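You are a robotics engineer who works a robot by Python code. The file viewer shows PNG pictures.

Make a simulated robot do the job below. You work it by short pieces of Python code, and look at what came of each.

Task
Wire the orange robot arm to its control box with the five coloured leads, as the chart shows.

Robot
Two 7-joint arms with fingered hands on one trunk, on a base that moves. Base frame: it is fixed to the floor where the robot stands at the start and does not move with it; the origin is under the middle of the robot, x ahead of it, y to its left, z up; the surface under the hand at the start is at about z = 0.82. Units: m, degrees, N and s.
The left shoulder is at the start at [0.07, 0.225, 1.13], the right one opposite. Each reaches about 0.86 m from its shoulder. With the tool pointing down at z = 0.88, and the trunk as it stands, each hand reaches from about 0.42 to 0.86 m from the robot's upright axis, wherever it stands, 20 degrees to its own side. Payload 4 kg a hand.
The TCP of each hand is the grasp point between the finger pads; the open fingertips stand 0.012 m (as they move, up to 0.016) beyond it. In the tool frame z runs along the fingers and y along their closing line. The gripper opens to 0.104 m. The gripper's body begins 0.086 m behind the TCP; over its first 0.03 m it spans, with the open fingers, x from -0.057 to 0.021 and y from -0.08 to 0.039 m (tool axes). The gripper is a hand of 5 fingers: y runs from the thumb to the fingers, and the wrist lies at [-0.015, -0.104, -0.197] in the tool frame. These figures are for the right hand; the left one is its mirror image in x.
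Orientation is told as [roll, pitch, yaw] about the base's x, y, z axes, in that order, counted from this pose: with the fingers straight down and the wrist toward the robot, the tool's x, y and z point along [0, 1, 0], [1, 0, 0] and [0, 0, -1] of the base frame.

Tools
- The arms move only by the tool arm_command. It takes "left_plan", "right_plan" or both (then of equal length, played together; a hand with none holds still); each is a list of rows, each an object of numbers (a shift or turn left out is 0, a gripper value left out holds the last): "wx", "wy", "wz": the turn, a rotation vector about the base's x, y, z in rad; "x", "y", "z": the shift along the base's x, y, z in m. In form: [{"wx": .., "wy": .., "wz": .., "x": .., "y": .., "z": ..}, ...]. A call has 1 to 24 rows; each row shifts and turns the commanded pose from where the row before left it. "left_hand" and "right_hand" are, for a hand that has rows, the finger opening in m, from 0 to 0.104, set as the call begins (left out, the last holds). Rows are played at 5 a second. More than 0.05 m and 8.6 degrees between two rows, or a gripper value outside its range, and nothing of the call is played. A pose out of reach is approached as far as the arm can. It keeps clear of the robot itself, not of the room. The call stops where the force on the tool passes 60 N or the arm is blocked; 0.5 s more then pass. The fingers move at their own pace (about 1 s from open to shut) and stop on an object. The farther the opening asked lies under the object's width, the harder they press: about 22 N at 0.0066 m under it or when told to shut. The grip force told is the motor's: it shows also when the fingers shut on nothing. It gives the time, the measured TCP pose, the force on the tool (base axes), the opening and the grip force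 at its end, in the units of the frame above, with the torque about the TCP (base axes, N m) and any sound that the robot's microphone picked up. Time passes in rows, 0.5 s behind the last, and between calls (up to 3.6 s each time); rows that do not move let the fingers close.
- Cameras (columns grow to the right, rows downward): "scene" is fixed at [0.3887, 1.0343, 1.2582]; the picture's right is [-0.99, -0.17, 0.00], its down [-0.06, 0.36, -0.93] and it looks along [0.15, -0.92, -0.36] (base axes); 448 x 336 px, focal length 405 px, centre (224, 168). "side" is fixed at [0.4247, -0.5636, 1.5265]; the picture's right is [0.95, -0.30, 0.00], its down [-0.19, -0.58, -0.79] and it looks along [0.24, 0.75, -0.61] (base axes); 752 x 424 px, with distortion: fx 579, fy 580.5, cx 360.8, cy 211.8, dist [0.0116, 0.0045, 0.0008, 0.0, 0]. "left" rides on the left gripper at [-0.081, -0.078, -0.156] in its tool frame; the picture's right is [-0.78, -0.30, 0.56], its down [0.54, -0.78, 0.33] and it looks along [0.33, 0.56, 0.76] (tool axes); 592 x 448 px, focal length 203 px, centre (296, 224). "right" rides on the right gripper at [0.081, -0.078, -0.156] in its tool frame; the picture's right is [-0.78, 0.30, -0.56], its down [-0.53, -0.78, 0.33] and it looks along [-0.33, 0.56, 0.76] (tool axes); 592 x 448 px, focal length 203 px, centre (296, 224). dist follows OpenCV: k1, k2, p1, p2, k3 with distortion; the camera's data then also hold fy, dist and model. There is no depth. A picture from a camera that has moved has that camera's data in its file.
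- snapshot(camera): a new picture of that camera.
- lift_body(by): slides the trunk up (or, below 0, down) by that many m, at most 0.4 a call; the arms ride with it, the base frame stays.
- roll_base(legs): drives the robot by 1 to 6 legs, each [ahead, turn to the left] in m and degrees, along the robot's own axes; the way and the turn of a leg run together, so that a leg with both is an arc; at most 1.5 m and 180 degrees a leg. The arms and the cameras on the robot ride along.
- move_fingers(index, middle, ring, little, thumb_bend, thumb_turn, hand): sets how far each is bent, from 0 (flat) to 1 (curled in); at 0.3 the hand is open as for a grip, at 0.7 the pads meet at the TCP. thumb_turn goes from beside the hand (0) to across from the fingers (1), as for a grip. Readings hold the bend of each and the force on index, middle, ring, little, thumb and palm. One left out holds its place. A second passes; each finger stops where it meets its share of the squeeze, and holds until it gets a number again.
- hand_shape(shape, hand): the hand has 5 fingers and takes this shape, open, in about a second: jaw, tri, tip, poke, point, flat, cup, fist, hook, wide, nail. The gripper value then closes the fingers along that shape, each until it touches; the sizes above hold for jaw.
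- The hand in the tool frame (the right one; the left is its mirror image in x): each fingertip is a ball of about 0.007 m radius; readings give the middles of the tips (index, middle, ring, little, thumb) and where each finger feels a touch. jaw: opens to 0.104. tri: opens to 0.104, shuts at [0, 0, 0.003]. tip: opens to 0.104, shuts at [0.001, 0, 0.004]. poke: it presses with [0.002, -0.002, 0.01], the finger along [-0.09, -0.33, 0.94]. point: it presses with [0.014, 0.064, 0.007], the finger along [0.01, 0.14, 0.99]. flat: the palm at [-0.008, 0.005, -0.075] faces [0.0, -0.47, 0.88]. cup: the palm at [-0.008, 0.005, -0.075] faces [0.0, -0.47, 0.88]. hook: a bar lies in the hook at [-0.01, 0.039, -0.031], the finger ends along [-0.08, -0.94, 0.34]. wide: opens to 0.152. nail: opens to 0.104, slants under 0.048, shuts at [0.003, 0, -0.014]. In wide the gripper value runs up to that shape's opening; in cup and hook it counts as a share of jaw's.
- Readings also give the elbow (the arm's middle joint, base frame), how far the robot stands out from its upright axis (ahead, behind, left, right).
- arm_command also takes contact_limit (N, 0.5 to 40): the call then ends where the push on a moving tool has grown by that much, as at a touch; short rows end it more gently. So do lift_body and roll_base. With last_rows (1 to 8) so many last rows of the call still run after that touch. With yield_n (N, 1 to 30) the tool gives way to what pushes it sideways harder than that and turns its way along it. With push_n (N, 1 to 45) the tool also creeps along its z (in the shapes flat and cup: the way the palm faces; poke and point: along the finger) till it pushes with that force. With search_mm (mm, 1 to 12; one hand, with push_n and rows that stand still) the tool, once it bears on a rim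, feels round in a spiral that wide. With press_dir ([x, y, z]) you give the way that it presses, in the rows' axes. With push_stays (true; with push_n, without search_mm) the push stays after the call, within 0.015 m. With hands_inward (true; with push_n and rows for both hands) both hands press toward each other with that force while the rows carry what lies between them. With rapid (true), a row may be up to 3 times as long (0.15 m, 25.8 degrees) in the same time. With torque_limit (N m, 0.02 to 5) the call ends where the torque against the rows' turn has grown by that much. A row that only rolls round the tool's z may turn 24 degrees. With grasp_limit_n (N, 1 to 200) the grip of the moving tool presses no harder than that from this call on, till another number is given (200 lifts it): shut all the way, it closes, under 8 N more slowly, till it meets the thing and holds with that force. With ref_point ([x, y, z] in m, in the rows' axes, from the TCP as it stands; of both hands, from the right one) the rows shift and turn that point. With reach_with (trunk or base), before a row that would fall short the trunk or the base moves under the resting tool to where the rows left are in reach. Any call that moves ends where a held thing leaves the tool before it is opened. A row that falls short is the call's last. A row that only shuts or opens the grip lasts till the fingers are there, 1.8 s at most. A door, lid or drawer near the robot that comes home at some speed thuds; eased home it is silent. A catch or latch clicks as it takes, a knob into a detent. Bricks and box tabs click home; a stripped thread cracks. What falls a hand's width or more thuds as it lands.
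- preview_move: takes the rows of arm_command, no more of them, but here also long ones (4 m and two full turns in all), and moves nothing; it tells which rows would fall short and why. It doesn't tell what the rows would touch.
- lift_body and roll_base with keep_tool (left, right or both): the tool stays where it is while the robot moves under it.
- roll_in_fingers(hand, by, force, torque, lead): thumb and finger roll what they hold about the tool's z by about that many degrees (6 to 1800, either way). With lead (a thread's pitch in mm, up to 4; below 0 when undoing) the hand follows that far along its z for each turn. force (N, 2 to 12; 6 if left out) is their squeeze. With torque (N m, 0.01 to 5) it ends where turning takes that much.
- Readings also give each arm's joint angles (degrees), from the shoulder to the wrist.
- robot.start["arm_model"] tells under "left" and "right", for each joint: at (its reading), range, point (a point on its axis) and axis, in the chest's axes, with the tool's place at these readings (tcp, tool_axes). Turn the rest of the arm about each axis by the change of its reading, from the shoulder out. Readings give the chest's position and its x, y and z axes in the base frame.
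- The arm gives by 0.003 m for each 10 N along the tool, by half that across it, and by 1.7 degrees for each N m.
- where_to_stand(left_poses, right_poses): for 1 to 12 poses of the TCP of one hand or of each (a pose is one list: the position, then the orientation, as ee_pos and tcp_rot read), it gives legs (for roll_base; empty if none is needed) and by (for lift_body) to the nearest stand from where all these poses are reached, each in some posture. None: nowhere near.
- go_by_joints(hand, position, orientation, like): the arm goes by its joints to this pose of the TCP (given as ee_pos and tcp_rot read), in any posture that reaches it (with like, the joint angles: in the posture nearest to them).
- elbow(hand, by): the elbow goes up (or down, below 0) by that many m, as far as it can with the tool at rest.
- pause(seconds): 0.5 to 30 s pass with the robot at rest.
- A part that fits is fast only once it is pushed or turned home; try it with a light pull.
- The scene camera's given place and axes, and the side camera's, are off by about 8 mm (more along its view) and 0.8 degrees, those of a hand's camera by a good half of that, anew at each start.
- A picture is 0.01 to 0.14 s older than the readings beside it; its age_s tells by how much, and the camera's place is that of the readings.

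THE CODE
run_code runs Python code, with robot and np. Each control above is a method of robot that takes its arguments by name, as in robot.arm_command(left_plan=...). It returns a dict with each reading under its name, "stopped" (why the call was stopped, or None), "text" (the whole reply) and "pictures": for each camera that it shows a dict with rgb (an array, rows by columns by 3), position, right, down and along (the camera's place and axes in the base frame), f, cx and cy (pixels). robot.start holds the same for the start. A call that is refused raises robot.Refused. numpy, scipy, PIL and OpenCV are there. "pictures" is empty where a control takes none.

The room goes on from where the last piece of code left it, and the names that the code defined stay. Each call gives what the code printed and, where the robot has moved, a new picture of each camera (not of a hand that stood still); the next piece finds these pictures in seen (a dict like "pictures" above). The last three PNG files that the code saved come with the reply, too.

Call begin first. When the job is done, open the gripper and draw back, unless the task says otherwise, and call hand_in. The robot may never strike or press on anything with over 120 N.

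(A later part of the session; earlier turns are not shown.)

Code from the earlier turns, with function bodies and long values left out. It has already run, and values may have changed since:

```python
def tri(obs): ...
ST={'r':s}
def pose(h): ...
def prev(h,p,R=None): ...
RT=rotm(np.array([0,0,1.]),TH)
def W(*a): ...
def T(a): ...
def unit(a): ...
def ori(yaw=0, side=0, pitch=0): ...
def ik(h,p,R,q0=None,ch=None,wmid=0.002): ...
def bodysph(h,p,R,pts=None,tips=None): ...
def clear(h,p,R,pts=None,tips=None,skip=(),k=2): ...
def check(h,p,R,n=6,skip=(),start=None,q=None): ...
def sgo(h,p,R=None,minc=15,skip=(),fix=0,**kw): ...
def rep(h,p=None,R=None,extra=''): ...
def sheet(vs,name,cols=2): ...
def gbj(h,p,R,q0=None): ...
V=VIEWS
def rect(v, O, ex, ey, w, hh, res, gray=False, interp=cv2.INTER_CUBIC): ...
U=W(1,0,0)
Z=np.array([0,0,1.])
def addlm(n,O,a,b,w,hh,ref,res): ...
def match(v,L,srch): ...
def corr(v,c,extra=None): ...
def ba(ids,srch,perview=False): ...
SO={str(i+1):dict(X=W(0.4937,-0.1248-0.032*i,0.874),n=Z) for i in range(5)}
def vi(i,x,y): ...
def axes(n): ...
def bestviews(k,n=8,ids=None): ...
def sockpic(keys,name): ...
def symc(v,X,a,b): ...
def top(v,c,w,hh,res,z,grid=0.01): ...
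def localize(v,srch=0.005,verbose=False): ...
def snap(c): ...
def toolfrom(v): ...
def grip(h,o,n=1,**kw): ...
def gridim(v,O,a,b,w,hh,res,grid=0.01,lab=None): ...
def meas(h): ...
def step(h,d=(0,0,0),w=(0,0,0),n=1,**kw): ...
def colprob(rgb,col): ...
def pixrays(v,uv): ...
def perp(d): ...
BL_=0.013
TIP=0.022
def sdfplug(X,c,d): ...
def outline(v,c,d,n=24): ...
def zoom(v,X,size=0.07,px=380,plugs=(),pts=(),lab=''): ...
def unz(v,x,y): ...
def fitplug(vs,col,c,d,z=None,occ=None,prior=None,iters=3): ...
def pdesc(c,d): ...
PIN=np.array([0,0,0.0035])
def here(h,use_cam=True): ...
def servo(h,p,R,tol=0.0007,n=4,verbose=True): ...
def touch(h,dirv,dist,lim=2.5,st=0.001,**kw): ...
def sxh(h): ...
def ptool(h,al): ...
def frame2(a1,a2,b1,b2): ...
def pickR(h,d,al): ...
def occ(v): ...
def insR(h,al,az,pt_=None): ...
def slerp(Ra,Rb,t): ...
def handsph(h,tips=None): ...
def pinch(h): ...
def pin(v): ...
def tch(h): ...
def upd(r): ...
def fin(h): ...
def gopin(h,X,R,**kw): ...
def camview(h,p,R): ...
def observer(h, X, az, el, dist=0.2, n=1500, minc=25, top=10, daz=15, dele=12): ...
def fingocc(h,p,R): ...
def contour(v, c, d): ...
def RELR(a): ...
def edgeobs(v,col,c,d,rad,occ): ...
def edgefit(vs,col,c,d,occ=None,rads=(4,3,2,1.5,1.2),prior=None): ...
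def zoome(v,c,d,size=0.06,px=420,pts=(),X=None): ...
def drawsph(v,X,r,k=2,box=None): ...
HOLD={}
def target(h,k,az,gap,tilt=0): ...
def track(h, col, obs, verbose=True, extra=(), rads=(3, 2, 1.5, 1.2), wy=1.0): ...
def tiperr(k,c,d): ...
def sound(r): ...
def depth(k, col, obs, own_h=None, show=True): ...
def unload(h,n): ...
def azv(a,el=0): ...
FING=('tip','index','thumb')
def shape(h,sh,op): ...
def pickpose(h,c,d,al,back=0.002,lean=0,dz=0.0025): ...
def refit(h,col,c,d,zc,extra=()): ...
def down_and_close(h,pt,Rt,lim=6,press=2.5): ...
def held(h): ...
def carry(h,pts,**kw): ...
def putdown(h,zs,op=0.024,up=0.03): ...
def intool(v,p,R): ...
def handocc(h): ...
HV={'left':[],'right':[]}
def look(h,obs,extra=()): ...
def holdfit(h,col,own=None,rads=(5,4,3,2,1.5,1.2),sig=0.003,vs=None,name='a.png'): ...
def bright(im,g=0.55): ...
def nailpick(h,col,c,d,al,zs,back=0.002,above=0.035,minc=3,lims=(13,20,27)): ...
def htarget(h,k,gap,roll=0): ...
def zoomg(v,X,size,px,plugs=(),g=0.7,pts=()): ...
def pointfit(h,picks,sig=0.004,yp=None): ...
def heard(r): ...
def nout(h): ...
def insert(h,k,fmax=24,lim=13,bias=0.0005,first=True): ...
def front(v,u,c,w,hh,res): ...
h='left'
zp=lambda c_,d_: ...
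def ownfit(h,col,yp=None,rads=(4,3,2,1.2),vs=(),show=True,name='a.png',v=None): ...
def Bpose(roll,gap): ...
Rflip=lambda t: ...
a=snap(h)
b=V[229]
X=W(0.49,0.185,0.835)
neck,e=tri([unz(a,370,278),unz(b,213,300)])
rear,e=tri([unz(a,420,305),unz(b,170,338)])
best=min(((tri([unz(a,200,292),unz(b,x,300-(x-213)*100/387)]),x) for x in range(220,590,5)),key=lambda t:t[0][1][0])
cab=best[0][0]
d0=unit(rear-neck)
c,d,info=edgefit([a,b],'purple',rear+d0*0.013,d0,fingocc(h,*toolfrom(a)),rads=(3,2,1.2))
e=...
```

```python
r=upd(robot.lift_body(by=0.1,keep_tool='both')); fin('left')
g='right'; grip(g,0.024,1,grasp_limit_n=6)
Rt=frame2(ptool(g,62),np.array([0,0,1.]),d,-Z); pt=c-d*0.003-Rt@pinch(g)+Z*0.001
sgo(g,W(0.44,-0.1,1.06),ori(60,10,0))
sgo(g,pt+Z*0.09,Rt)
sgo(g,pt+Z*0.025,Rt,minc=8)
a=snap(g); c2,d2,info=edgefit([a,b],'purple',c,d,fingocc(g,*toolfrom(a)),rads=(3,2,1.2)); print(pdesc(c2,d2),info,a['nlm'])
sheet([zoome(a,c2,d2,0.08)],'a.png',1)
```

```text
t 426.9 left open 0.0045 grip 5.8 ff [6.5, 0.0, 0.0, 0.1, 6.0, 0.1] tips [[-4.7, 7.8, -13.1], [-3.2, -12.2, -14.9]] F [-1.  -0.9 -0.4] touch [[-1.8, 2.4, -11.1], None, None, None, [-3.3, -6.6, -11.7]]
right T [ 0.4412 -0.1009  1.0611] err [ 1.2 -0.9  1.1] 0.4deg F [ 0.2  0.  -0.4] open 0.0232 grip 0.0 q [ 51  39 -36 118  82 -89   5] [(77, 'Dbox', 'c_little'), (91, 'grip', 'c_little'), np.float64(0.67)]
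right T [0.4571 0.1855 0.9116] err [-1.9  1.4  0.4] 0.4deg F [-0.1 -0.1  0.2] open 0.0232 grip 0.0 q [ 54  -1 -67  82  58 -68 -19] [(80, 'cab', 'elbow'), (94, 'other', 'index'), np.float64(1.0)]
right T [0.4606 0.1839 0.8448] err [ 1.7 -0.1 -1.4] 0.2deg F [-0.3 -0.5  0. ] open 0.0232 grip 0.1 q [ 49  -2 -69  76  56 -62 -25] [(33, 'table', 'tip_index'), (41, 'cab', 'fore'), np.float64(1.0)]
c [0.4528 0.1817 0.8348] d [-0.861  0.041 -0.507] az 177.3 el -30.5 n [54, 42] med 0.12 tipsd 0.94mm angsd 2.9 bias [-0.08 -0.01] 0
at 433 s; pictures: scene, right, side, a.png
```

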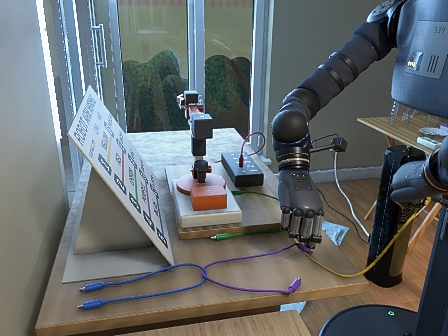

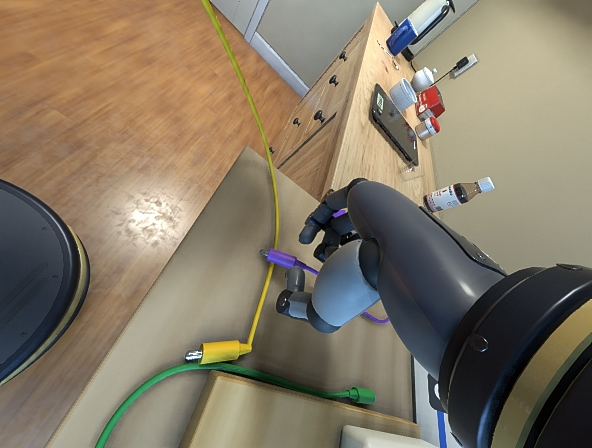

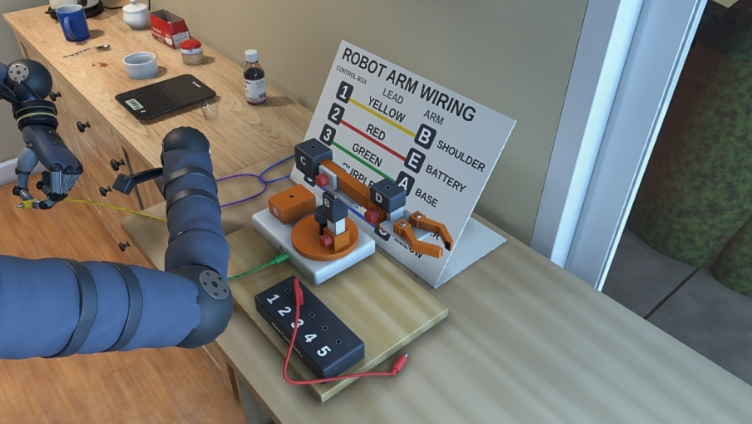

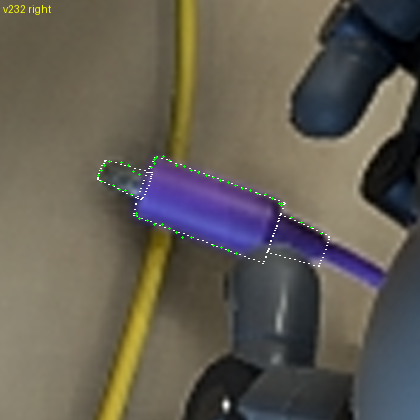

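```python
cm=(c+c2)/2; pt=cm-d*0.004-Rt@pinch(g)+Z*0.0005
step(g,pt+Z*0.008-here(g)[0],n=3); servo(g,pt,Rt,tol=0.001,n=2); fin(g)
grip(g,0.0,3,grasp_limit_n=6); fin(g)
step(g,Z*0.015,n=3); step(g,(0,0,0),n=2,grasp_limit_n=10); fin(g)
HOLD[g]=(pinch(g)+ptool(g,62)*0.004,ptool(g,62))
Rp=frame2(ptool(g,72),np.array([0,0,1.]),azv(178),-Z)
if held(g):
    ok=carry(g,[(W(0.49,0.195,0.85),slerp(Rt,Rp,0.6)),(W(0.535,0.205,0.842),Rp)])
    X=putdown(g,0.82,up=0.04)
a=snap(g); sheet([top(a,(0.53,0.17),0.3,0.34,0.0005,0.825,0.02)],'a.png',1)
```

```text
servo right left over mm [ 0.6 -1.   0.8] deg 0.2 lm 0
t 434.8 right open 0.0232 grip 0.2 ff [0.0, 0.1, 0.0, 0.0, 0.0, 0.0] tips [[2.4, 19.0, -12.4], [1.8, -18.8, -14.9]] F [-1.  -0.8  0.1] touch None
t 436.8 right open 0.0 grip 4.9 ff [0.0, 0.0, 0.0, 0.0, 0.1, 0.1] tips [[5.5, 2.6, -14.7], [2.9, -9.1, -17.1]] F [0.1 0.4 2.6] touch None
STOPPED: stopped in row 3 (right hand): the held thing left the tool; the commanded pose is now the measured one
t 438.7 right open 0.0 grip 9.9 ff [0.0, 0.0, 0.0, 0.0, 0.0, 0.0] tips [[6.4, 2.4, -14.1], [1.8, -6.6, -14.9]] F [-0.3  0.4 -0.1] touch None
at 439 s; pictures: scene, right, side, a.png
```

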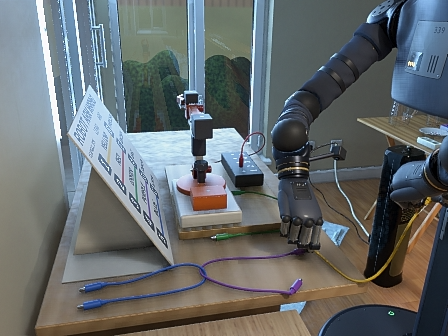

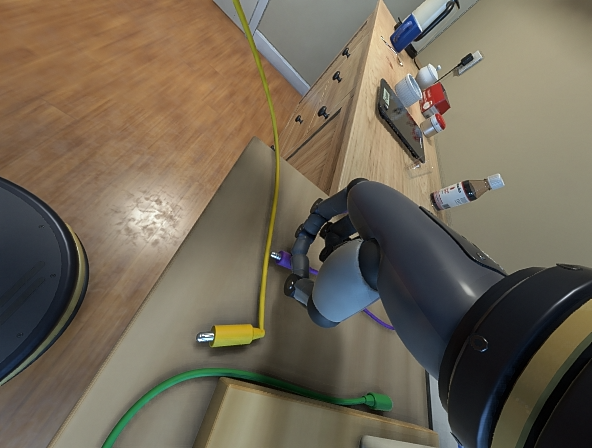

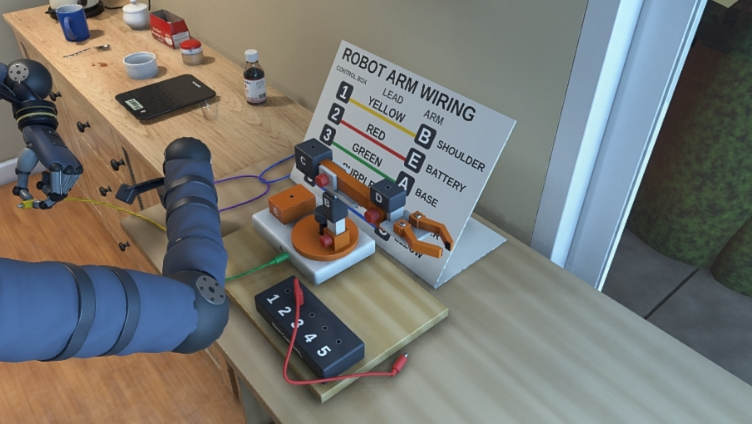

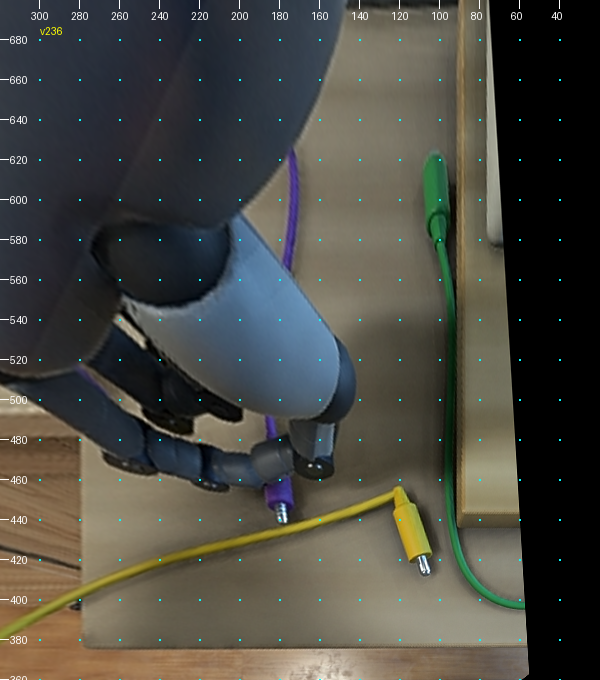

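```python
grip(g,0.024,1,grasp_limit_n=6)
p,R=pose(g); sgo(g,p+Z*0.12,R)
sgo(g,W(0.44,-0.1,1.07),ori(60,10,0))
sgo(g,W(0.46,-0.38,1.07),ori(35,15,-10))
r=upd(robot.lift_body(by=-0.1,keep_tool='both')); fin('left')
ok=carry(h,[(W(0.31,0.15,0.97),Rflip(0.3)),(W(0.38,0.08,0.98),Rflip(0.5))])
b=snap('side')
v=snap(h); ct,dt=HOLD[h]; sheet([zoomg(intool(v,*toolfrom(v)),ct,0.06,400,[(ct,dt)])],'a.png',1)
```

```text
right T [0.4604 0.1821 0.9477] err [ 1.  -1.3  0.5] 0.0deg F [-0.5  1.2  0.8] open 0.0236 grip 0.0 q [ 57  -2 -64  85  59 -73 -18] [(34, 'table', 'tip_index'), (37, 'cab', 'fore'), np.float64(0.17)]
right T [ 0.4378 -0.0979  1.0671] err [-2.2  2.1 -2.9] 0.2deg F [-0.9 -0.8 -0.5] open 0.0236 grip 0.2 q [ 52  39 -36 119  82 -89   6] [(89, 'Cbox', 'c_little'), (107, 'arm', 'c_little'), np.float64(0.67)]
right T [ 0.4623 -0.3804  1.072 ] err [ 2.3 -0.4  2. ] 0.2deg F [-0.1  0.4  0.2] open 0.0236 grip 0.1 q [  6  71  12 103 107 -74 -21] [(85, 'Dbox', 'c_little'), (101, 'grip', 'c_little'), np.float64(0.33)]
t 452.4 left open 0.0045 grip 6.3 ff [5.8, 0.0, 0.1, 0.0, 5.4, 0.0] tips [[-4.7, 7.8, -13.1], [-3.2, -12.2, -14.9]] F [-0.2 -0.6  0.4] touch [[-2.0, 2.5, -11.0], None, None, None, [-2.6, -7.5, -12.2]]
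left T [0.3011 0.1455 0.957 ] err [-0.5  0.5 -1.7] 0.3deg F [ 0.  -0.2  0.2] open 0.0045 grip 6.2 q [ 27  62 -23 128 115 -77  21] [(121, 'table', 'c_little'), (155, 'board', 'c_little'), np.float64(0.83)]
left T [0.3733 0.0705 0.972 ] err [ 1.9 -0.2 -0.1] 0.3deg F [-0.1  0.6 -0.2] open 0.0044 grip 6.6 q [ 37  52 -34 124 101 -69  64] [(104, 'board', 'c_little'), (115, 'table', 'c_little'), np.float64(1.0)]
t 457.7 left open 0.0044 grip 6.6 ff [5.8, 0.0, 0.0, 0.1, 5.3, 0.1] tips [[-4.7, 7.8, -13.1], [-3.2, -12.2, -14.9]] F [-0.1  0.6 -0.2] touch [[-2.6, 2.8, -11.1], None, None, None, [-2.9, -6.9, -11.1]]
at 458 s; pictures: scene, right, left, side, a.png
```

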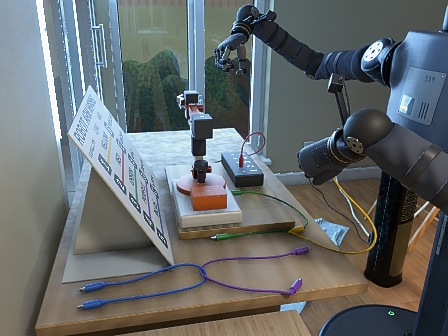

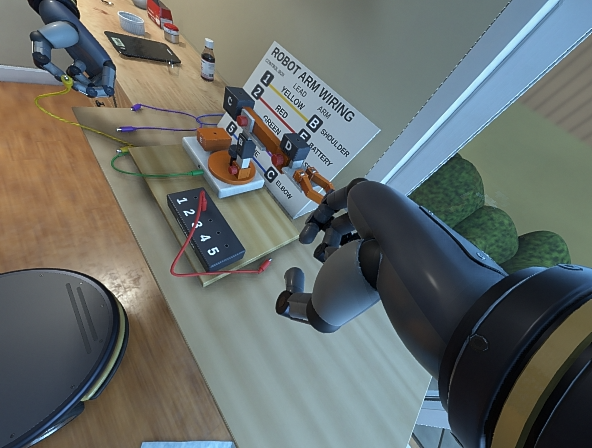

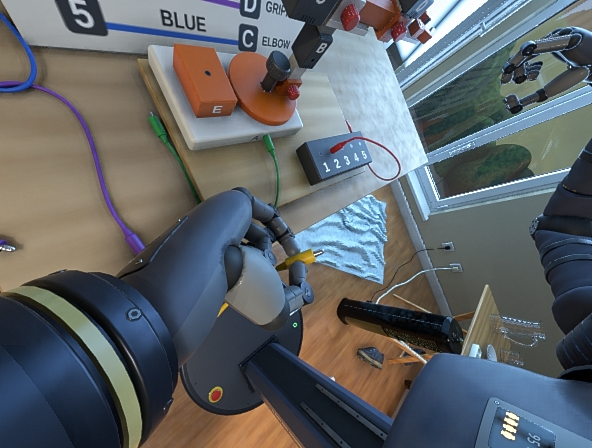

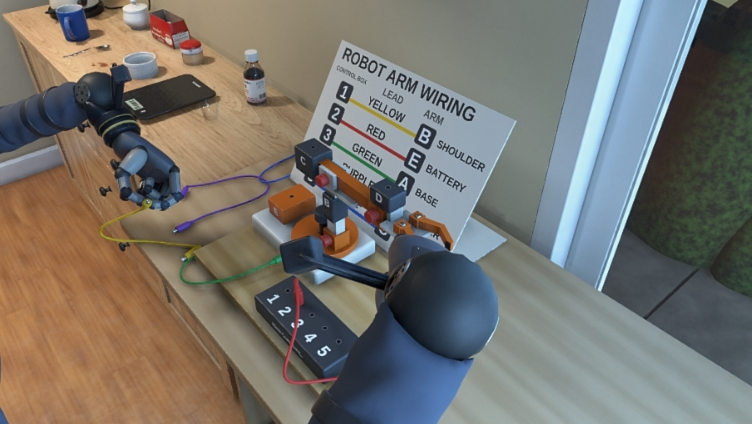

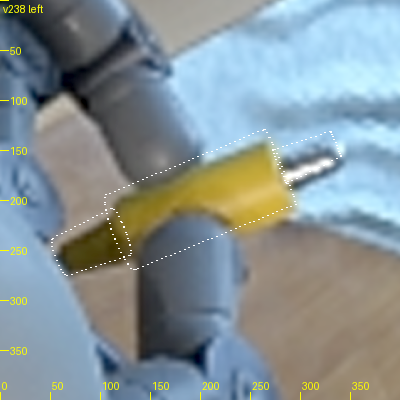

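```python
ok=carry(h,[(W(0.45,0.01,0.975),Rflip(0.75))],minc=10)
pB,RB=Bpose(76,0.035); print(check(h,pB,RB)); print(prev(h,pB,RB))
sgo(h,pB,RB,step=0.012,ang=4,minc=8); fin(h)
HV[h]=[]; own=look(h,'right',('side',)); ct,dt=HOLD[h]
sheet([zoomg(x,ct,0.07,420,[(ct,dt)]) for x in HV[h]+[own]],'a.png',3)
```

```text
left T [ 0.4457 -0.0036  0.9708] err [ 0.  -0.1  0.4] 0.2deg F [ 0.4  0.8 -0.5] open 0.0045 grip 6.4 q [ 45  40 -44 122  77 -68 123] [(90, 'board', 'c_little'), (108, 'table', 'c_little'), np.float64(0.67)]
t 460.3 left open 0.0045 grip 6.4 ff [5.9, 0.0, 0.0, 0.1, 5.2, 0.1] tips [[-4.7, 7.8, -13.1], [-3.2, -12.2, -14.9]] F [ 0.4  0.8 -0.5] touch [[-1.9, 3.6, -10.9], None, None, None, [-3.1, -6.8, -12.2]]
([(36, 'turn', 'index'), (40, 'table', 'elbow'), np.float64(1.0)], 7, np.float64(0.0), array([ 44.,   5., -38., 103.,  46., -92., 165.]))
every row is in reach
left fingertips at the last pose, as now bent (base frame): [[0.531, 0.12, 0.945], [0.492, 0.143, 0.964], [0.477, 0.136, 0.966], [0.464, 0.133, 0.968], [0.531, 0.116, 0.965]]
left T [ 0.5397 -0.1055  0.9497] err [ 0.9 -2.6 -0.2] 0.2deg F [ 0.4 -0.3  0.2] open 0.0043 grip 6.2 q [ 52  13 -49 103  55 -82 173] [(36, 'turn', 'index'), (40, 'table', 'elbow'), np.float64(1.0)]
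t 463.3 left open 0.0043 grip 6.2 ff [6.7, 0.0, 0.1, 0.0, 6.3, 0.0] tips [[-4.7, 7.8, -13.1], [-3.2, -12.2, -14.9]] F [ 0.4 -0.3  0.2] touch [[-0.9, 2.5, -10.4], None, None, None, [-3.2, -7.2, -11.7]]
lm 3 [19, 22]
at 464 s; pictures: scene, left, side, a.png
```

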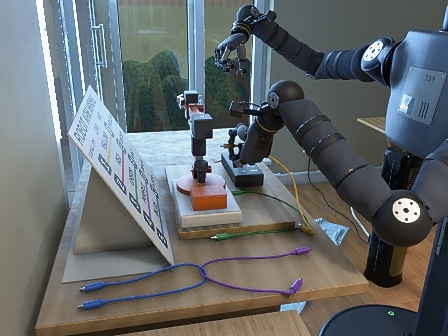

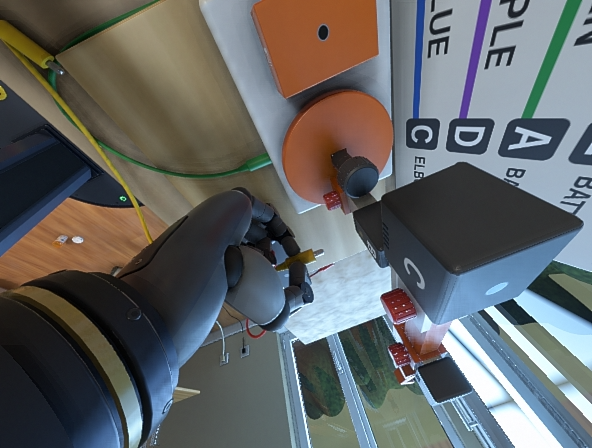

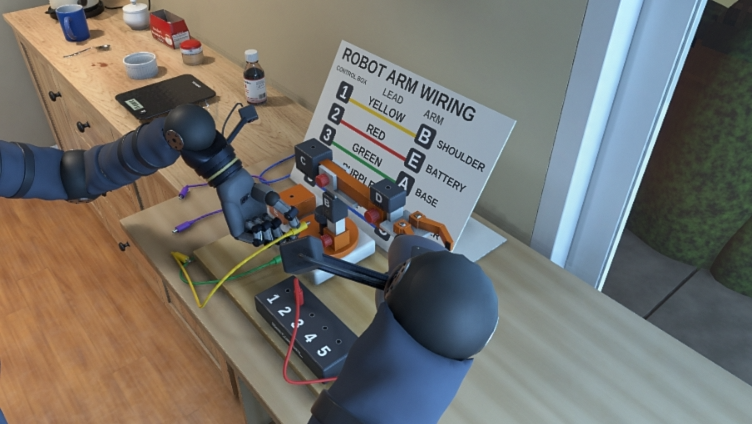

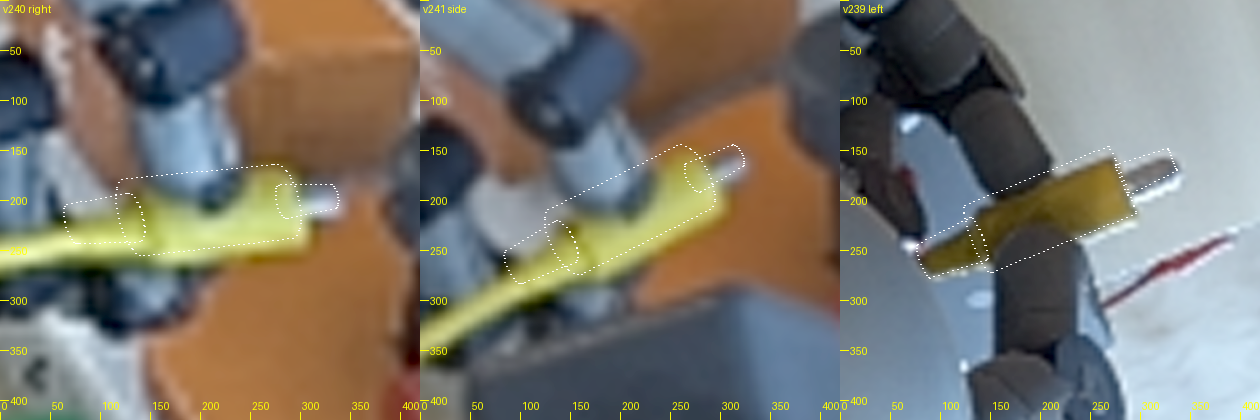

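```python
_cp=colprob
def colprob(rgb,col):
    if col!='yellow': return _cp(rgb,col)
    x=rgb.astype(np.float32)+1; r,g_,b=x[...,0],x[...,1],x[...,2]; m=np.maximum(x.max(-1),25)
    f=(g_-b-np.maximum(r-g_-0.2*m,0)*2.5-np.maximum(g_-r-0.1*m,0)*2)/m; return np.clip((f-0.1)/0.4,0,1)
print(T(ST['r']['left_elbow']))
r=upd(robot.elbow(hand=h,by=-0.035)); rep(h); print(T(r['left_elbow']))
HV[h]=[]; own=look(h,'right',('side',)); holdfit(h,'yellow',own,rads=(3,2,1.5,1.2))
```

```text
[0.3371 0.2822 0.9376]
left T [ 0.5393 -0.1054  0.9497]  F [-0.6  0.4 -1.2] open 0.0043 grip 6.4 q [ 45   6 -39 103  47 -91 165] 
[0.3137 0.2438 0.9029]
lm 3 [19, 22]
hold [-6.3 -2.  -7.7] [-0.949 -0.02   0.315] alpha 71.7 tip moved [ 0.4 -0.3  2.3] n [53, 53, 46] med 0.16 tipsd 0.24mm angsd 0.7 bias [-0.13 -0.29 -0.51]
at 464 s; pictures: scene, side, a.png
```

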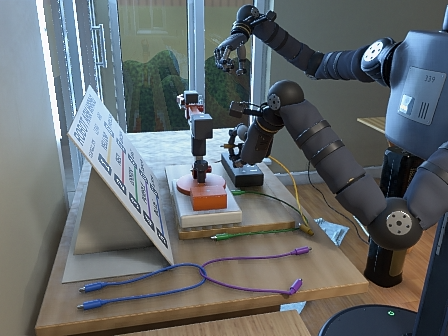

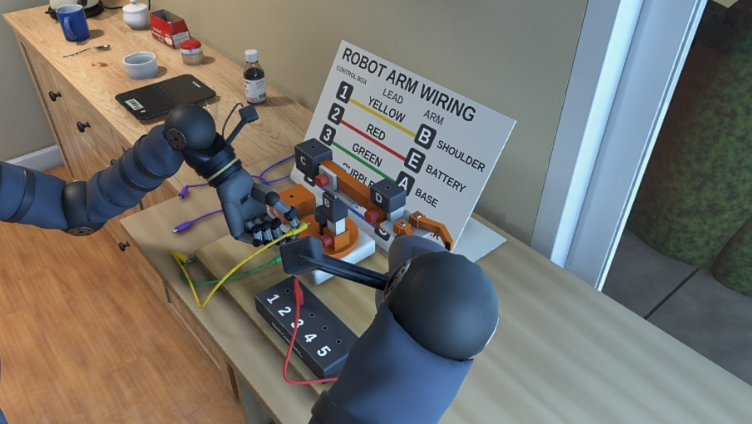

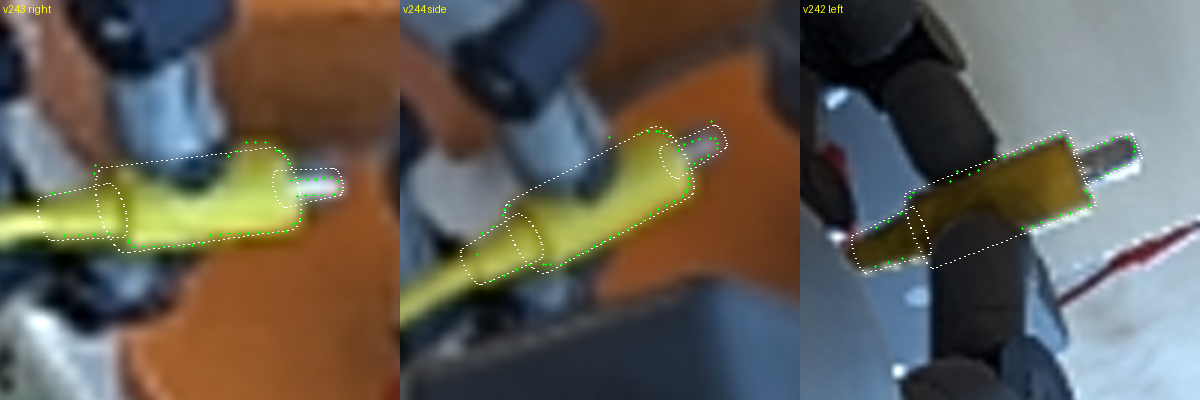

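```python
for roll in(70,76,82): print(roll,clear(h,*Bpose(roll,-0.010),skip=('tip',),k=3))
pB,RB=Bpose(76,0.012); sgo(h,pB,RB,step=0.008,minc=5,skip=('tip',))
pB,RB=Bpose(76,0.004); servo(h,pB,RB,tol=0.0006)
def verify(h,k,col,cams,rads=(2,1.5,1.2),name='a.png'):
    own=snap(h); p,R=toolfrom(own); ct,dt=HOLD[h]; c0=p+R@ct; d0=R@dt; vs=[snap(x) for x in cams]+[own]
    X,r=handocc(h); pr=lambda cc,dd:np.r_[(cc-c0)/0.001*0.35,(dd-d0)/0.03*0.35]
    c,d,info=edgefit(vs,col,c0,d0,(X@R.T+p,r),rads=rads,prior=pr)
    print('by hand:',end=' '); tiperr(k,c0,d0); print('by sight:',end=' '); tiperr(k,c,d); print(info,'lm',[v['nlm'] for v in vs])
    sheet([bright(zoome(v,c,d,0.07,400,[SO[k]['X']]),0.75) for v in vs],name,min(3,len(vs)))
    return (R.T@(c-p),R.T@d)
hv=verify(h,'B','yellow',('right','side'))
```

```text
70 [(3, 'knobU', 'thumb'), (10, 'col', 'index'), (11, 'arm', 'thumb')]
76 [(5, 'knobU', 'thumb'), (10, 'col', 'index'), (11, 'arm', 'thumb')]
82 [(9, 'knobU', 'thumb'), (10, 'Cbox', 'thumb'), (10, 'col', 'index')]
left T [ 0.5604 -0.1001  0.9515] err [-0.8  0.4  0.7] 0.3deg F [ 0.6 -0.  -0.7] open 0.0043 grip 6.0 q [ 47   5 -37  98  49 -91 163] [(24, 'knobU', 'thumb'), (25, 'knobL', 'index'), np.float64(1.0)]
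servo left left over mm [ 0.1 -0.8 -0. ] deg 0.4 lm 7
by hand: tip rel socket B [-4.1  0.9 -0.1] tilt 0.4 [ 1.     0.005 -0.005]
by sight: tip rel socket B [-4.   1.3  0.3] tilt 1.2 [1.    0.02  0.002]
n [54, 53, 38] med 0.15 tipsd 0.29mm angsd 0.7 bias [-0.13 -0.29 -0.56] lm [18, 22, 7]
at 467 s; pictures: scene, left, side, a.png
```

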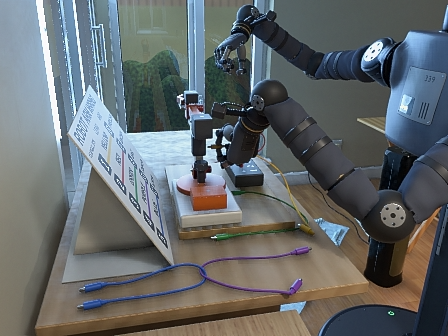

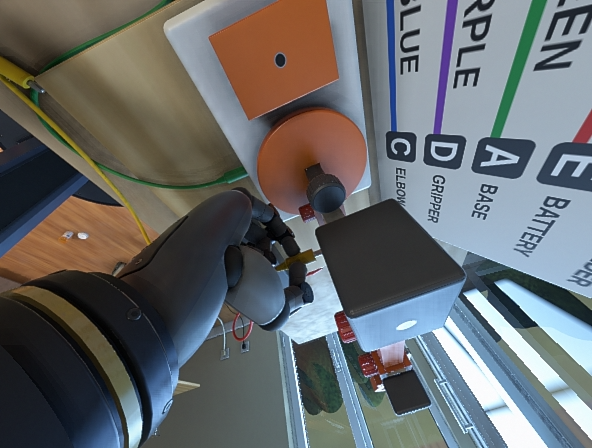

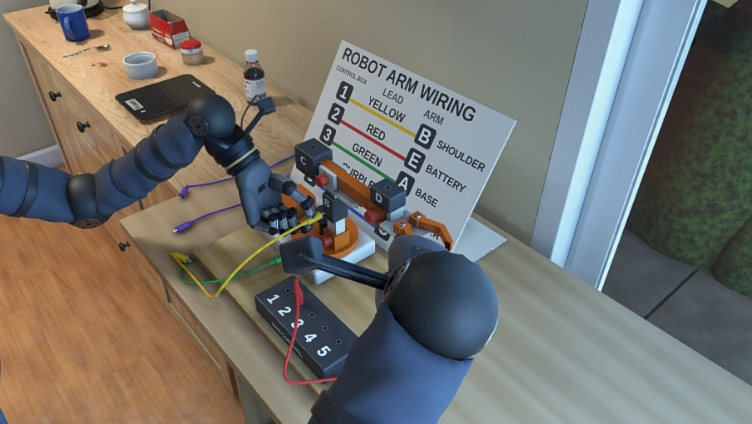

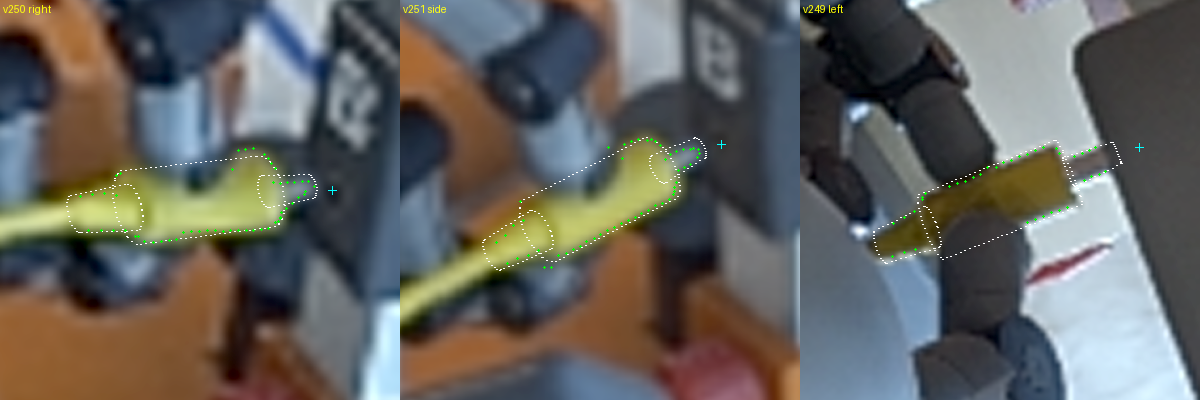

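```python
HOLD[h]=((HOLD[h][0]+hv[0])/2,unit(HOLD[h][1]+hv[1]))
pB,RB=Bpose(81,0.003); servo(h,pB,RB,tol=0.0006)
ok=insert(h,'B',lim=13); print(ok)
cs=SO['B']['X']-U*BL_
sheet([zoomg(snap(x),cs,0.06,420,[(cs,U)]) for x in('right','side')],'a.png',2)
```

```text
servo left left over mm [ 0.2 -0.5  0.1] deg 0.3 lm 7
depth 2.2 lat [ 0.  -0.6 -0.2] Fn 2.3 Flat [ 0.  -0.7 -0.5] grip 11.5 [[-1.2, 3.2, -10.6], [-3.4, -6.7, -10.8]] []
depth 4.4 lat [-0.  -1.3 -0.3] Fn 2.4 Flat [ 0.  -0.  -1.1] grip 13.1 [[-6.7, 4.0, -9.5], [-3.8, -6.9, -10.5]] []
depth 4.0 lat [ 0.  -1.5 -0.3] Fn 4.9 Flat [-0.  -0.5 -4.1] grip 13.3 [[-8.9, 3.4, -7.8], [-4.2, -6.7, -11.2]] []
depth 6.5 lat [ 0.  -0.7  1.3] Fn 5.2 Flat [-0.   0.6 -0.4] grip 13.0 [[-3.5, 4.4, -10.4], [-1.2, -6.5, -12.5]] []
depth 7.0 lat [ 0.  -0.5  0.9] Fn 7.2 Flat [0.  0.1 0.9] grip 13.3 [[-3.0, 2.6, -10.2], [-2.9, -7.3, -11.4]] []
depth 8.0 lat [-0.  -0.5  0.5] Fn 9.0 Flat [-0.   0.9  1.7] grip 12.9 [[-0.5, 3.5, -10.3], [-3.4, -7.5, -10.9]] []
depth 9.2 lat [-0.  -0.8  0.3] Fn 11.1 Flat [-0.   0.9  1.9] grip 12.7 [[-0.9, 2.7, -10.2], [-3.7, -7.1, -10.0]] []
depth 12.1 lat [-0.  -0.6  0. ] Fn 7.4 Flat [0.  0.5 2.4] grip 13.0 [[-1.5, 2.5, -9.9], [-2.9, -7.5, -11.0]] ['heard: snap']
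t 475.7 left open 0.0043 grip 13.0 ff [11.7, 0.0, 0.0, 0.1, 14.1, 0.0] tips [[-4.1, 7.8, -13.2], [-3.3, -12.1, -15.4]] F [-7.4  0.5  2.4] touch [[-1.5, 2.5, -9.9], None, None, None, [-2.9, -7.5, -11.0]]
True
at 476 s; pictures: scene, left, side, b.png, a.png
```

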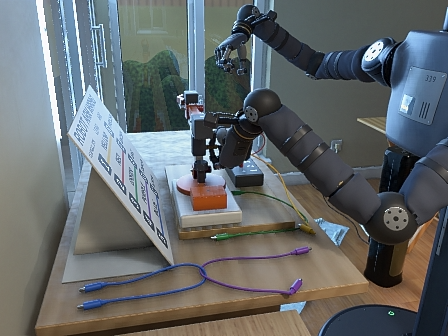

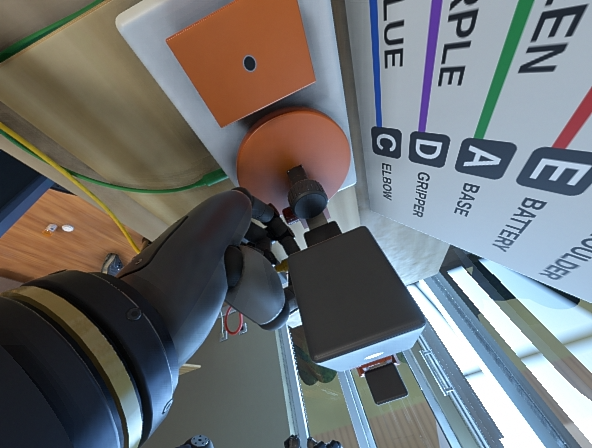

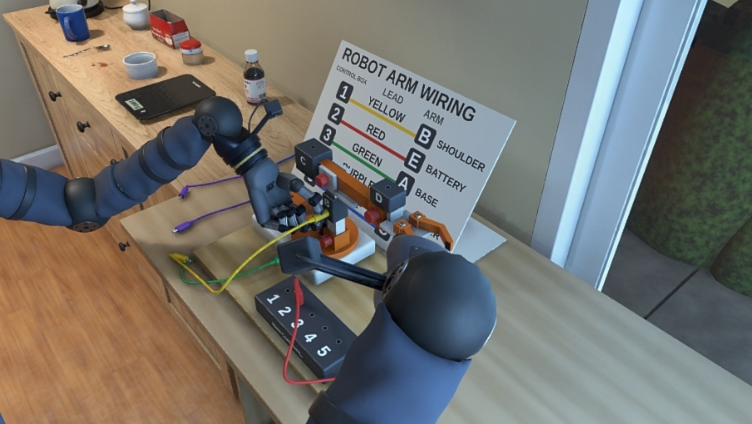

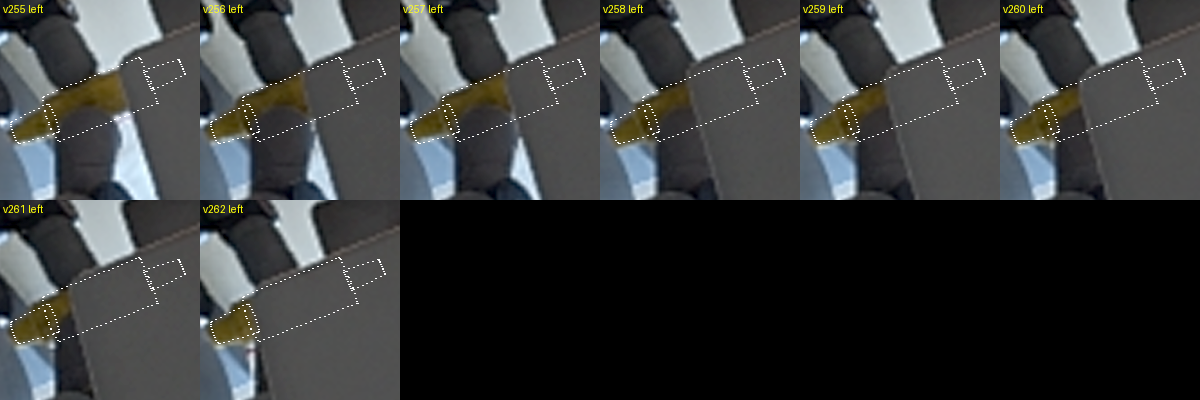

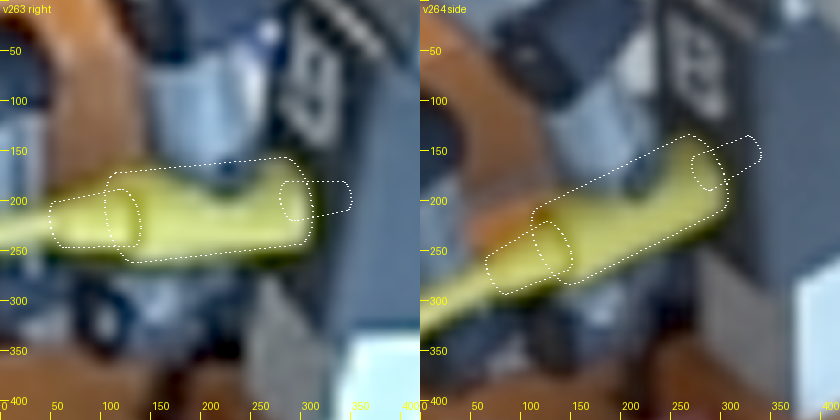

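```python
unload(h,-U); grip(h,0.021,2); fin(h)
p,R=pose(h); no=R@nout(h)
step(h,-no*0.022-U*0.004,n=5); fin(h)
p,R=pose(h); sgo(h,p+W(-0.04,0.05,0.03),R,minc=5)
gopin(h,W(0.48,0.08,1.03),Rflip(0.6))
gopin(h,W(0.50,0.16,1.0),Rflip(0.25))
sgo(h,W(0.52,0.17,0.97),ori(-40,-10,0))
a=snap(h); b=snap('side')
sheet([top(a,(0.52,0.08),0.42,0.36,0.0006,0.826,0.02),top(b,(0.52,0.08),0.42,0.36,0.0006,0.826,0.02)],'a.png',2)
```

```text
t 478.4 left open 0.0043 grip 12.8 ff [10.3, 0.0, 0.1, 0.1, 13.9, 0.0] tips [[-4.1, 7.8, -13.2], [-3.3, -12.1, -15.4]] F [-1.4 -1.4  3.4] touch [[-1.7, 2.8, -9.8], None, None, None, [-4.4, -6.5, -10.4]]
t 480.0 left open 0.0205 grip 0.1 ff [0.0, 0.0, 0.0, 0.0, 0.1, 0.0] tips [[-3.3, 18.0, -13.1], [-3.0, -17.9, -15.0]] F [ 0.6  0.1 -0.1] touch None
t 481.5 left open 0.0203 grip 0.1 ff [0.1, 0.1, 0.1, 0.0, 0.0, 0.0] tips [[-3.3, 18.0, -13.1], [-3.0, -17.9, -15.0]] F [0.3 0.2 0.1] touch None
left T [ 0.5422 -0.0291  0.9829] err [ 0.2  0.5 -0.3] 0.3deg F [-0.7 -0.1  1. ] open 0.0203 grip 0.2 q [ 43  13 -27 108  58 -94 161] [(15, 'Cbox', 'thumb'), (17, 'arm', 'thumb'), np.float64(0.17)]
left T [0.4722 0.0684 1.0247] err [-0.4 -0.3  1. ] 0.4deg F [ 0.1  0.3 -0.7] open 0.0203 grip 0.1 q [ 42  29 -17 108  88 -94  82] [(55, 'E', 'index'), (61, 'Cbox', 'tip_index'), np.float64(0.17)]
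left T [0.4937 0.1548 0.9881] err [ 1.4 -1.1  0.2] 0.5deg F [0.  0.5 0. ] open 0.0203 grip 0.0 q [  55   34  -29   82  103 -103    4] [(113, 'E', 'index'), (114, 'Cbox', 'index'), np.float64(0.17)]
left T [0.5188 0.1731 0.9703] err [-1.2  3.1  0.3] 0.5deg F [ 0.  -0.2  0. ] open 0.0203 grip 0.0 q [ 51  44 -30 109  75 -87   9] [(116, 'E', 'index'), (131, 'base', 'index'), np.float64(0.83)]
at 489 s; pictures: scene, left, side, a.png
```

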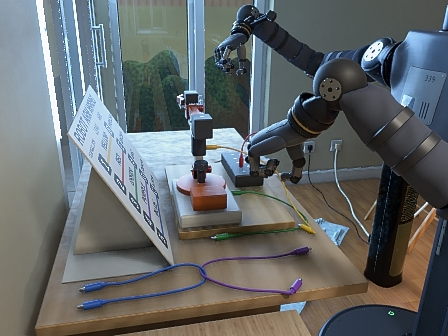

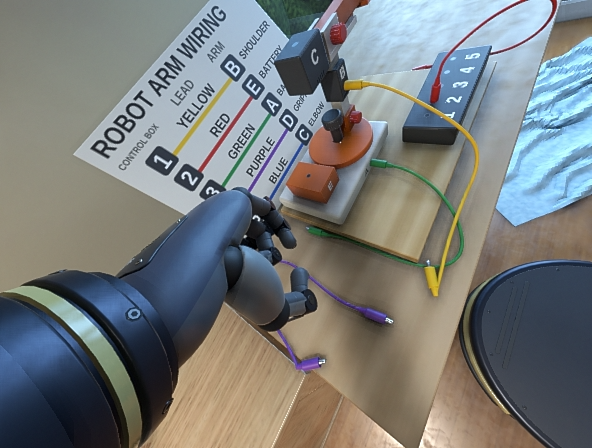

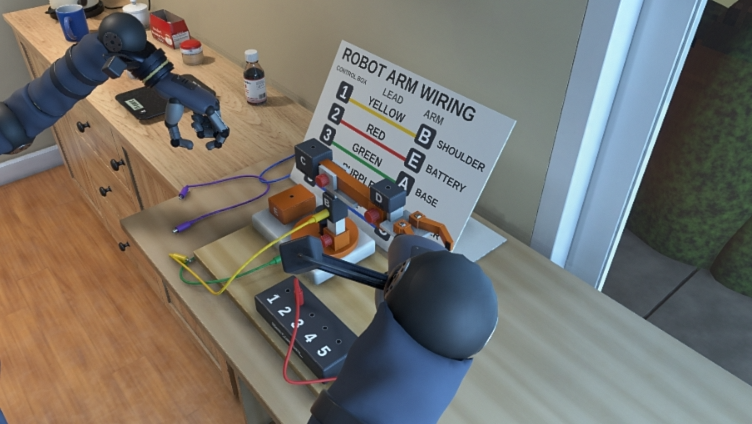

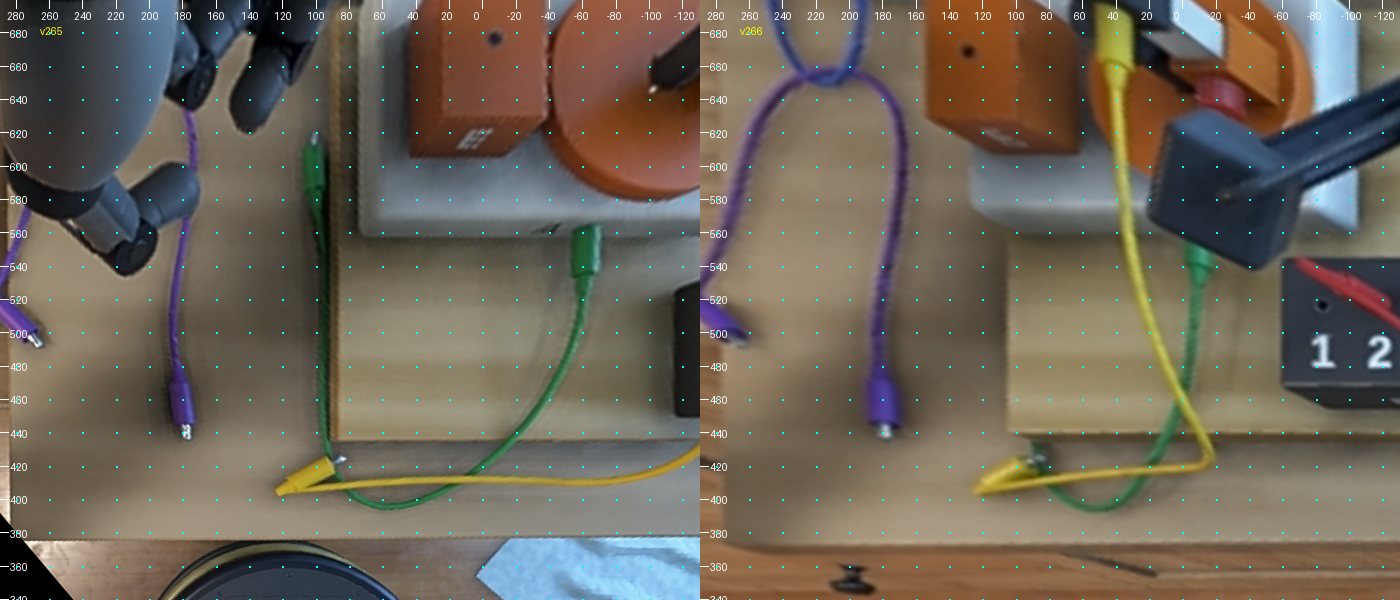

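```python
from PIL import Image
vs={c:snap(c) for c in ('side','left','right')}
sc=robot.snapshot(camera='scene')
Image.fromarray(vs['side']['rgb']).resize((1504,848),Image.LANCZOS).save('s.png')
Image.fromarray(vs['left']['rgb']).resize((1184,896),Image.LANCZOS).save('l.png')
Image.fromarray(vs['right']['rgb']).resize((1184,896),Image.LANCZOS).save('r.png')
print(vs['side'].keys())
```

```text
dict_keys(['position', 'right', 'down', 'along', 'f', 'cx', 'cy', 'fy', 'dist', 'model', 'age_s', 'rgb', 'cam', 'id', 'raw', 'nlm', 'rms'])
at 489 s; pictures: s.png, l.png, r.png
```

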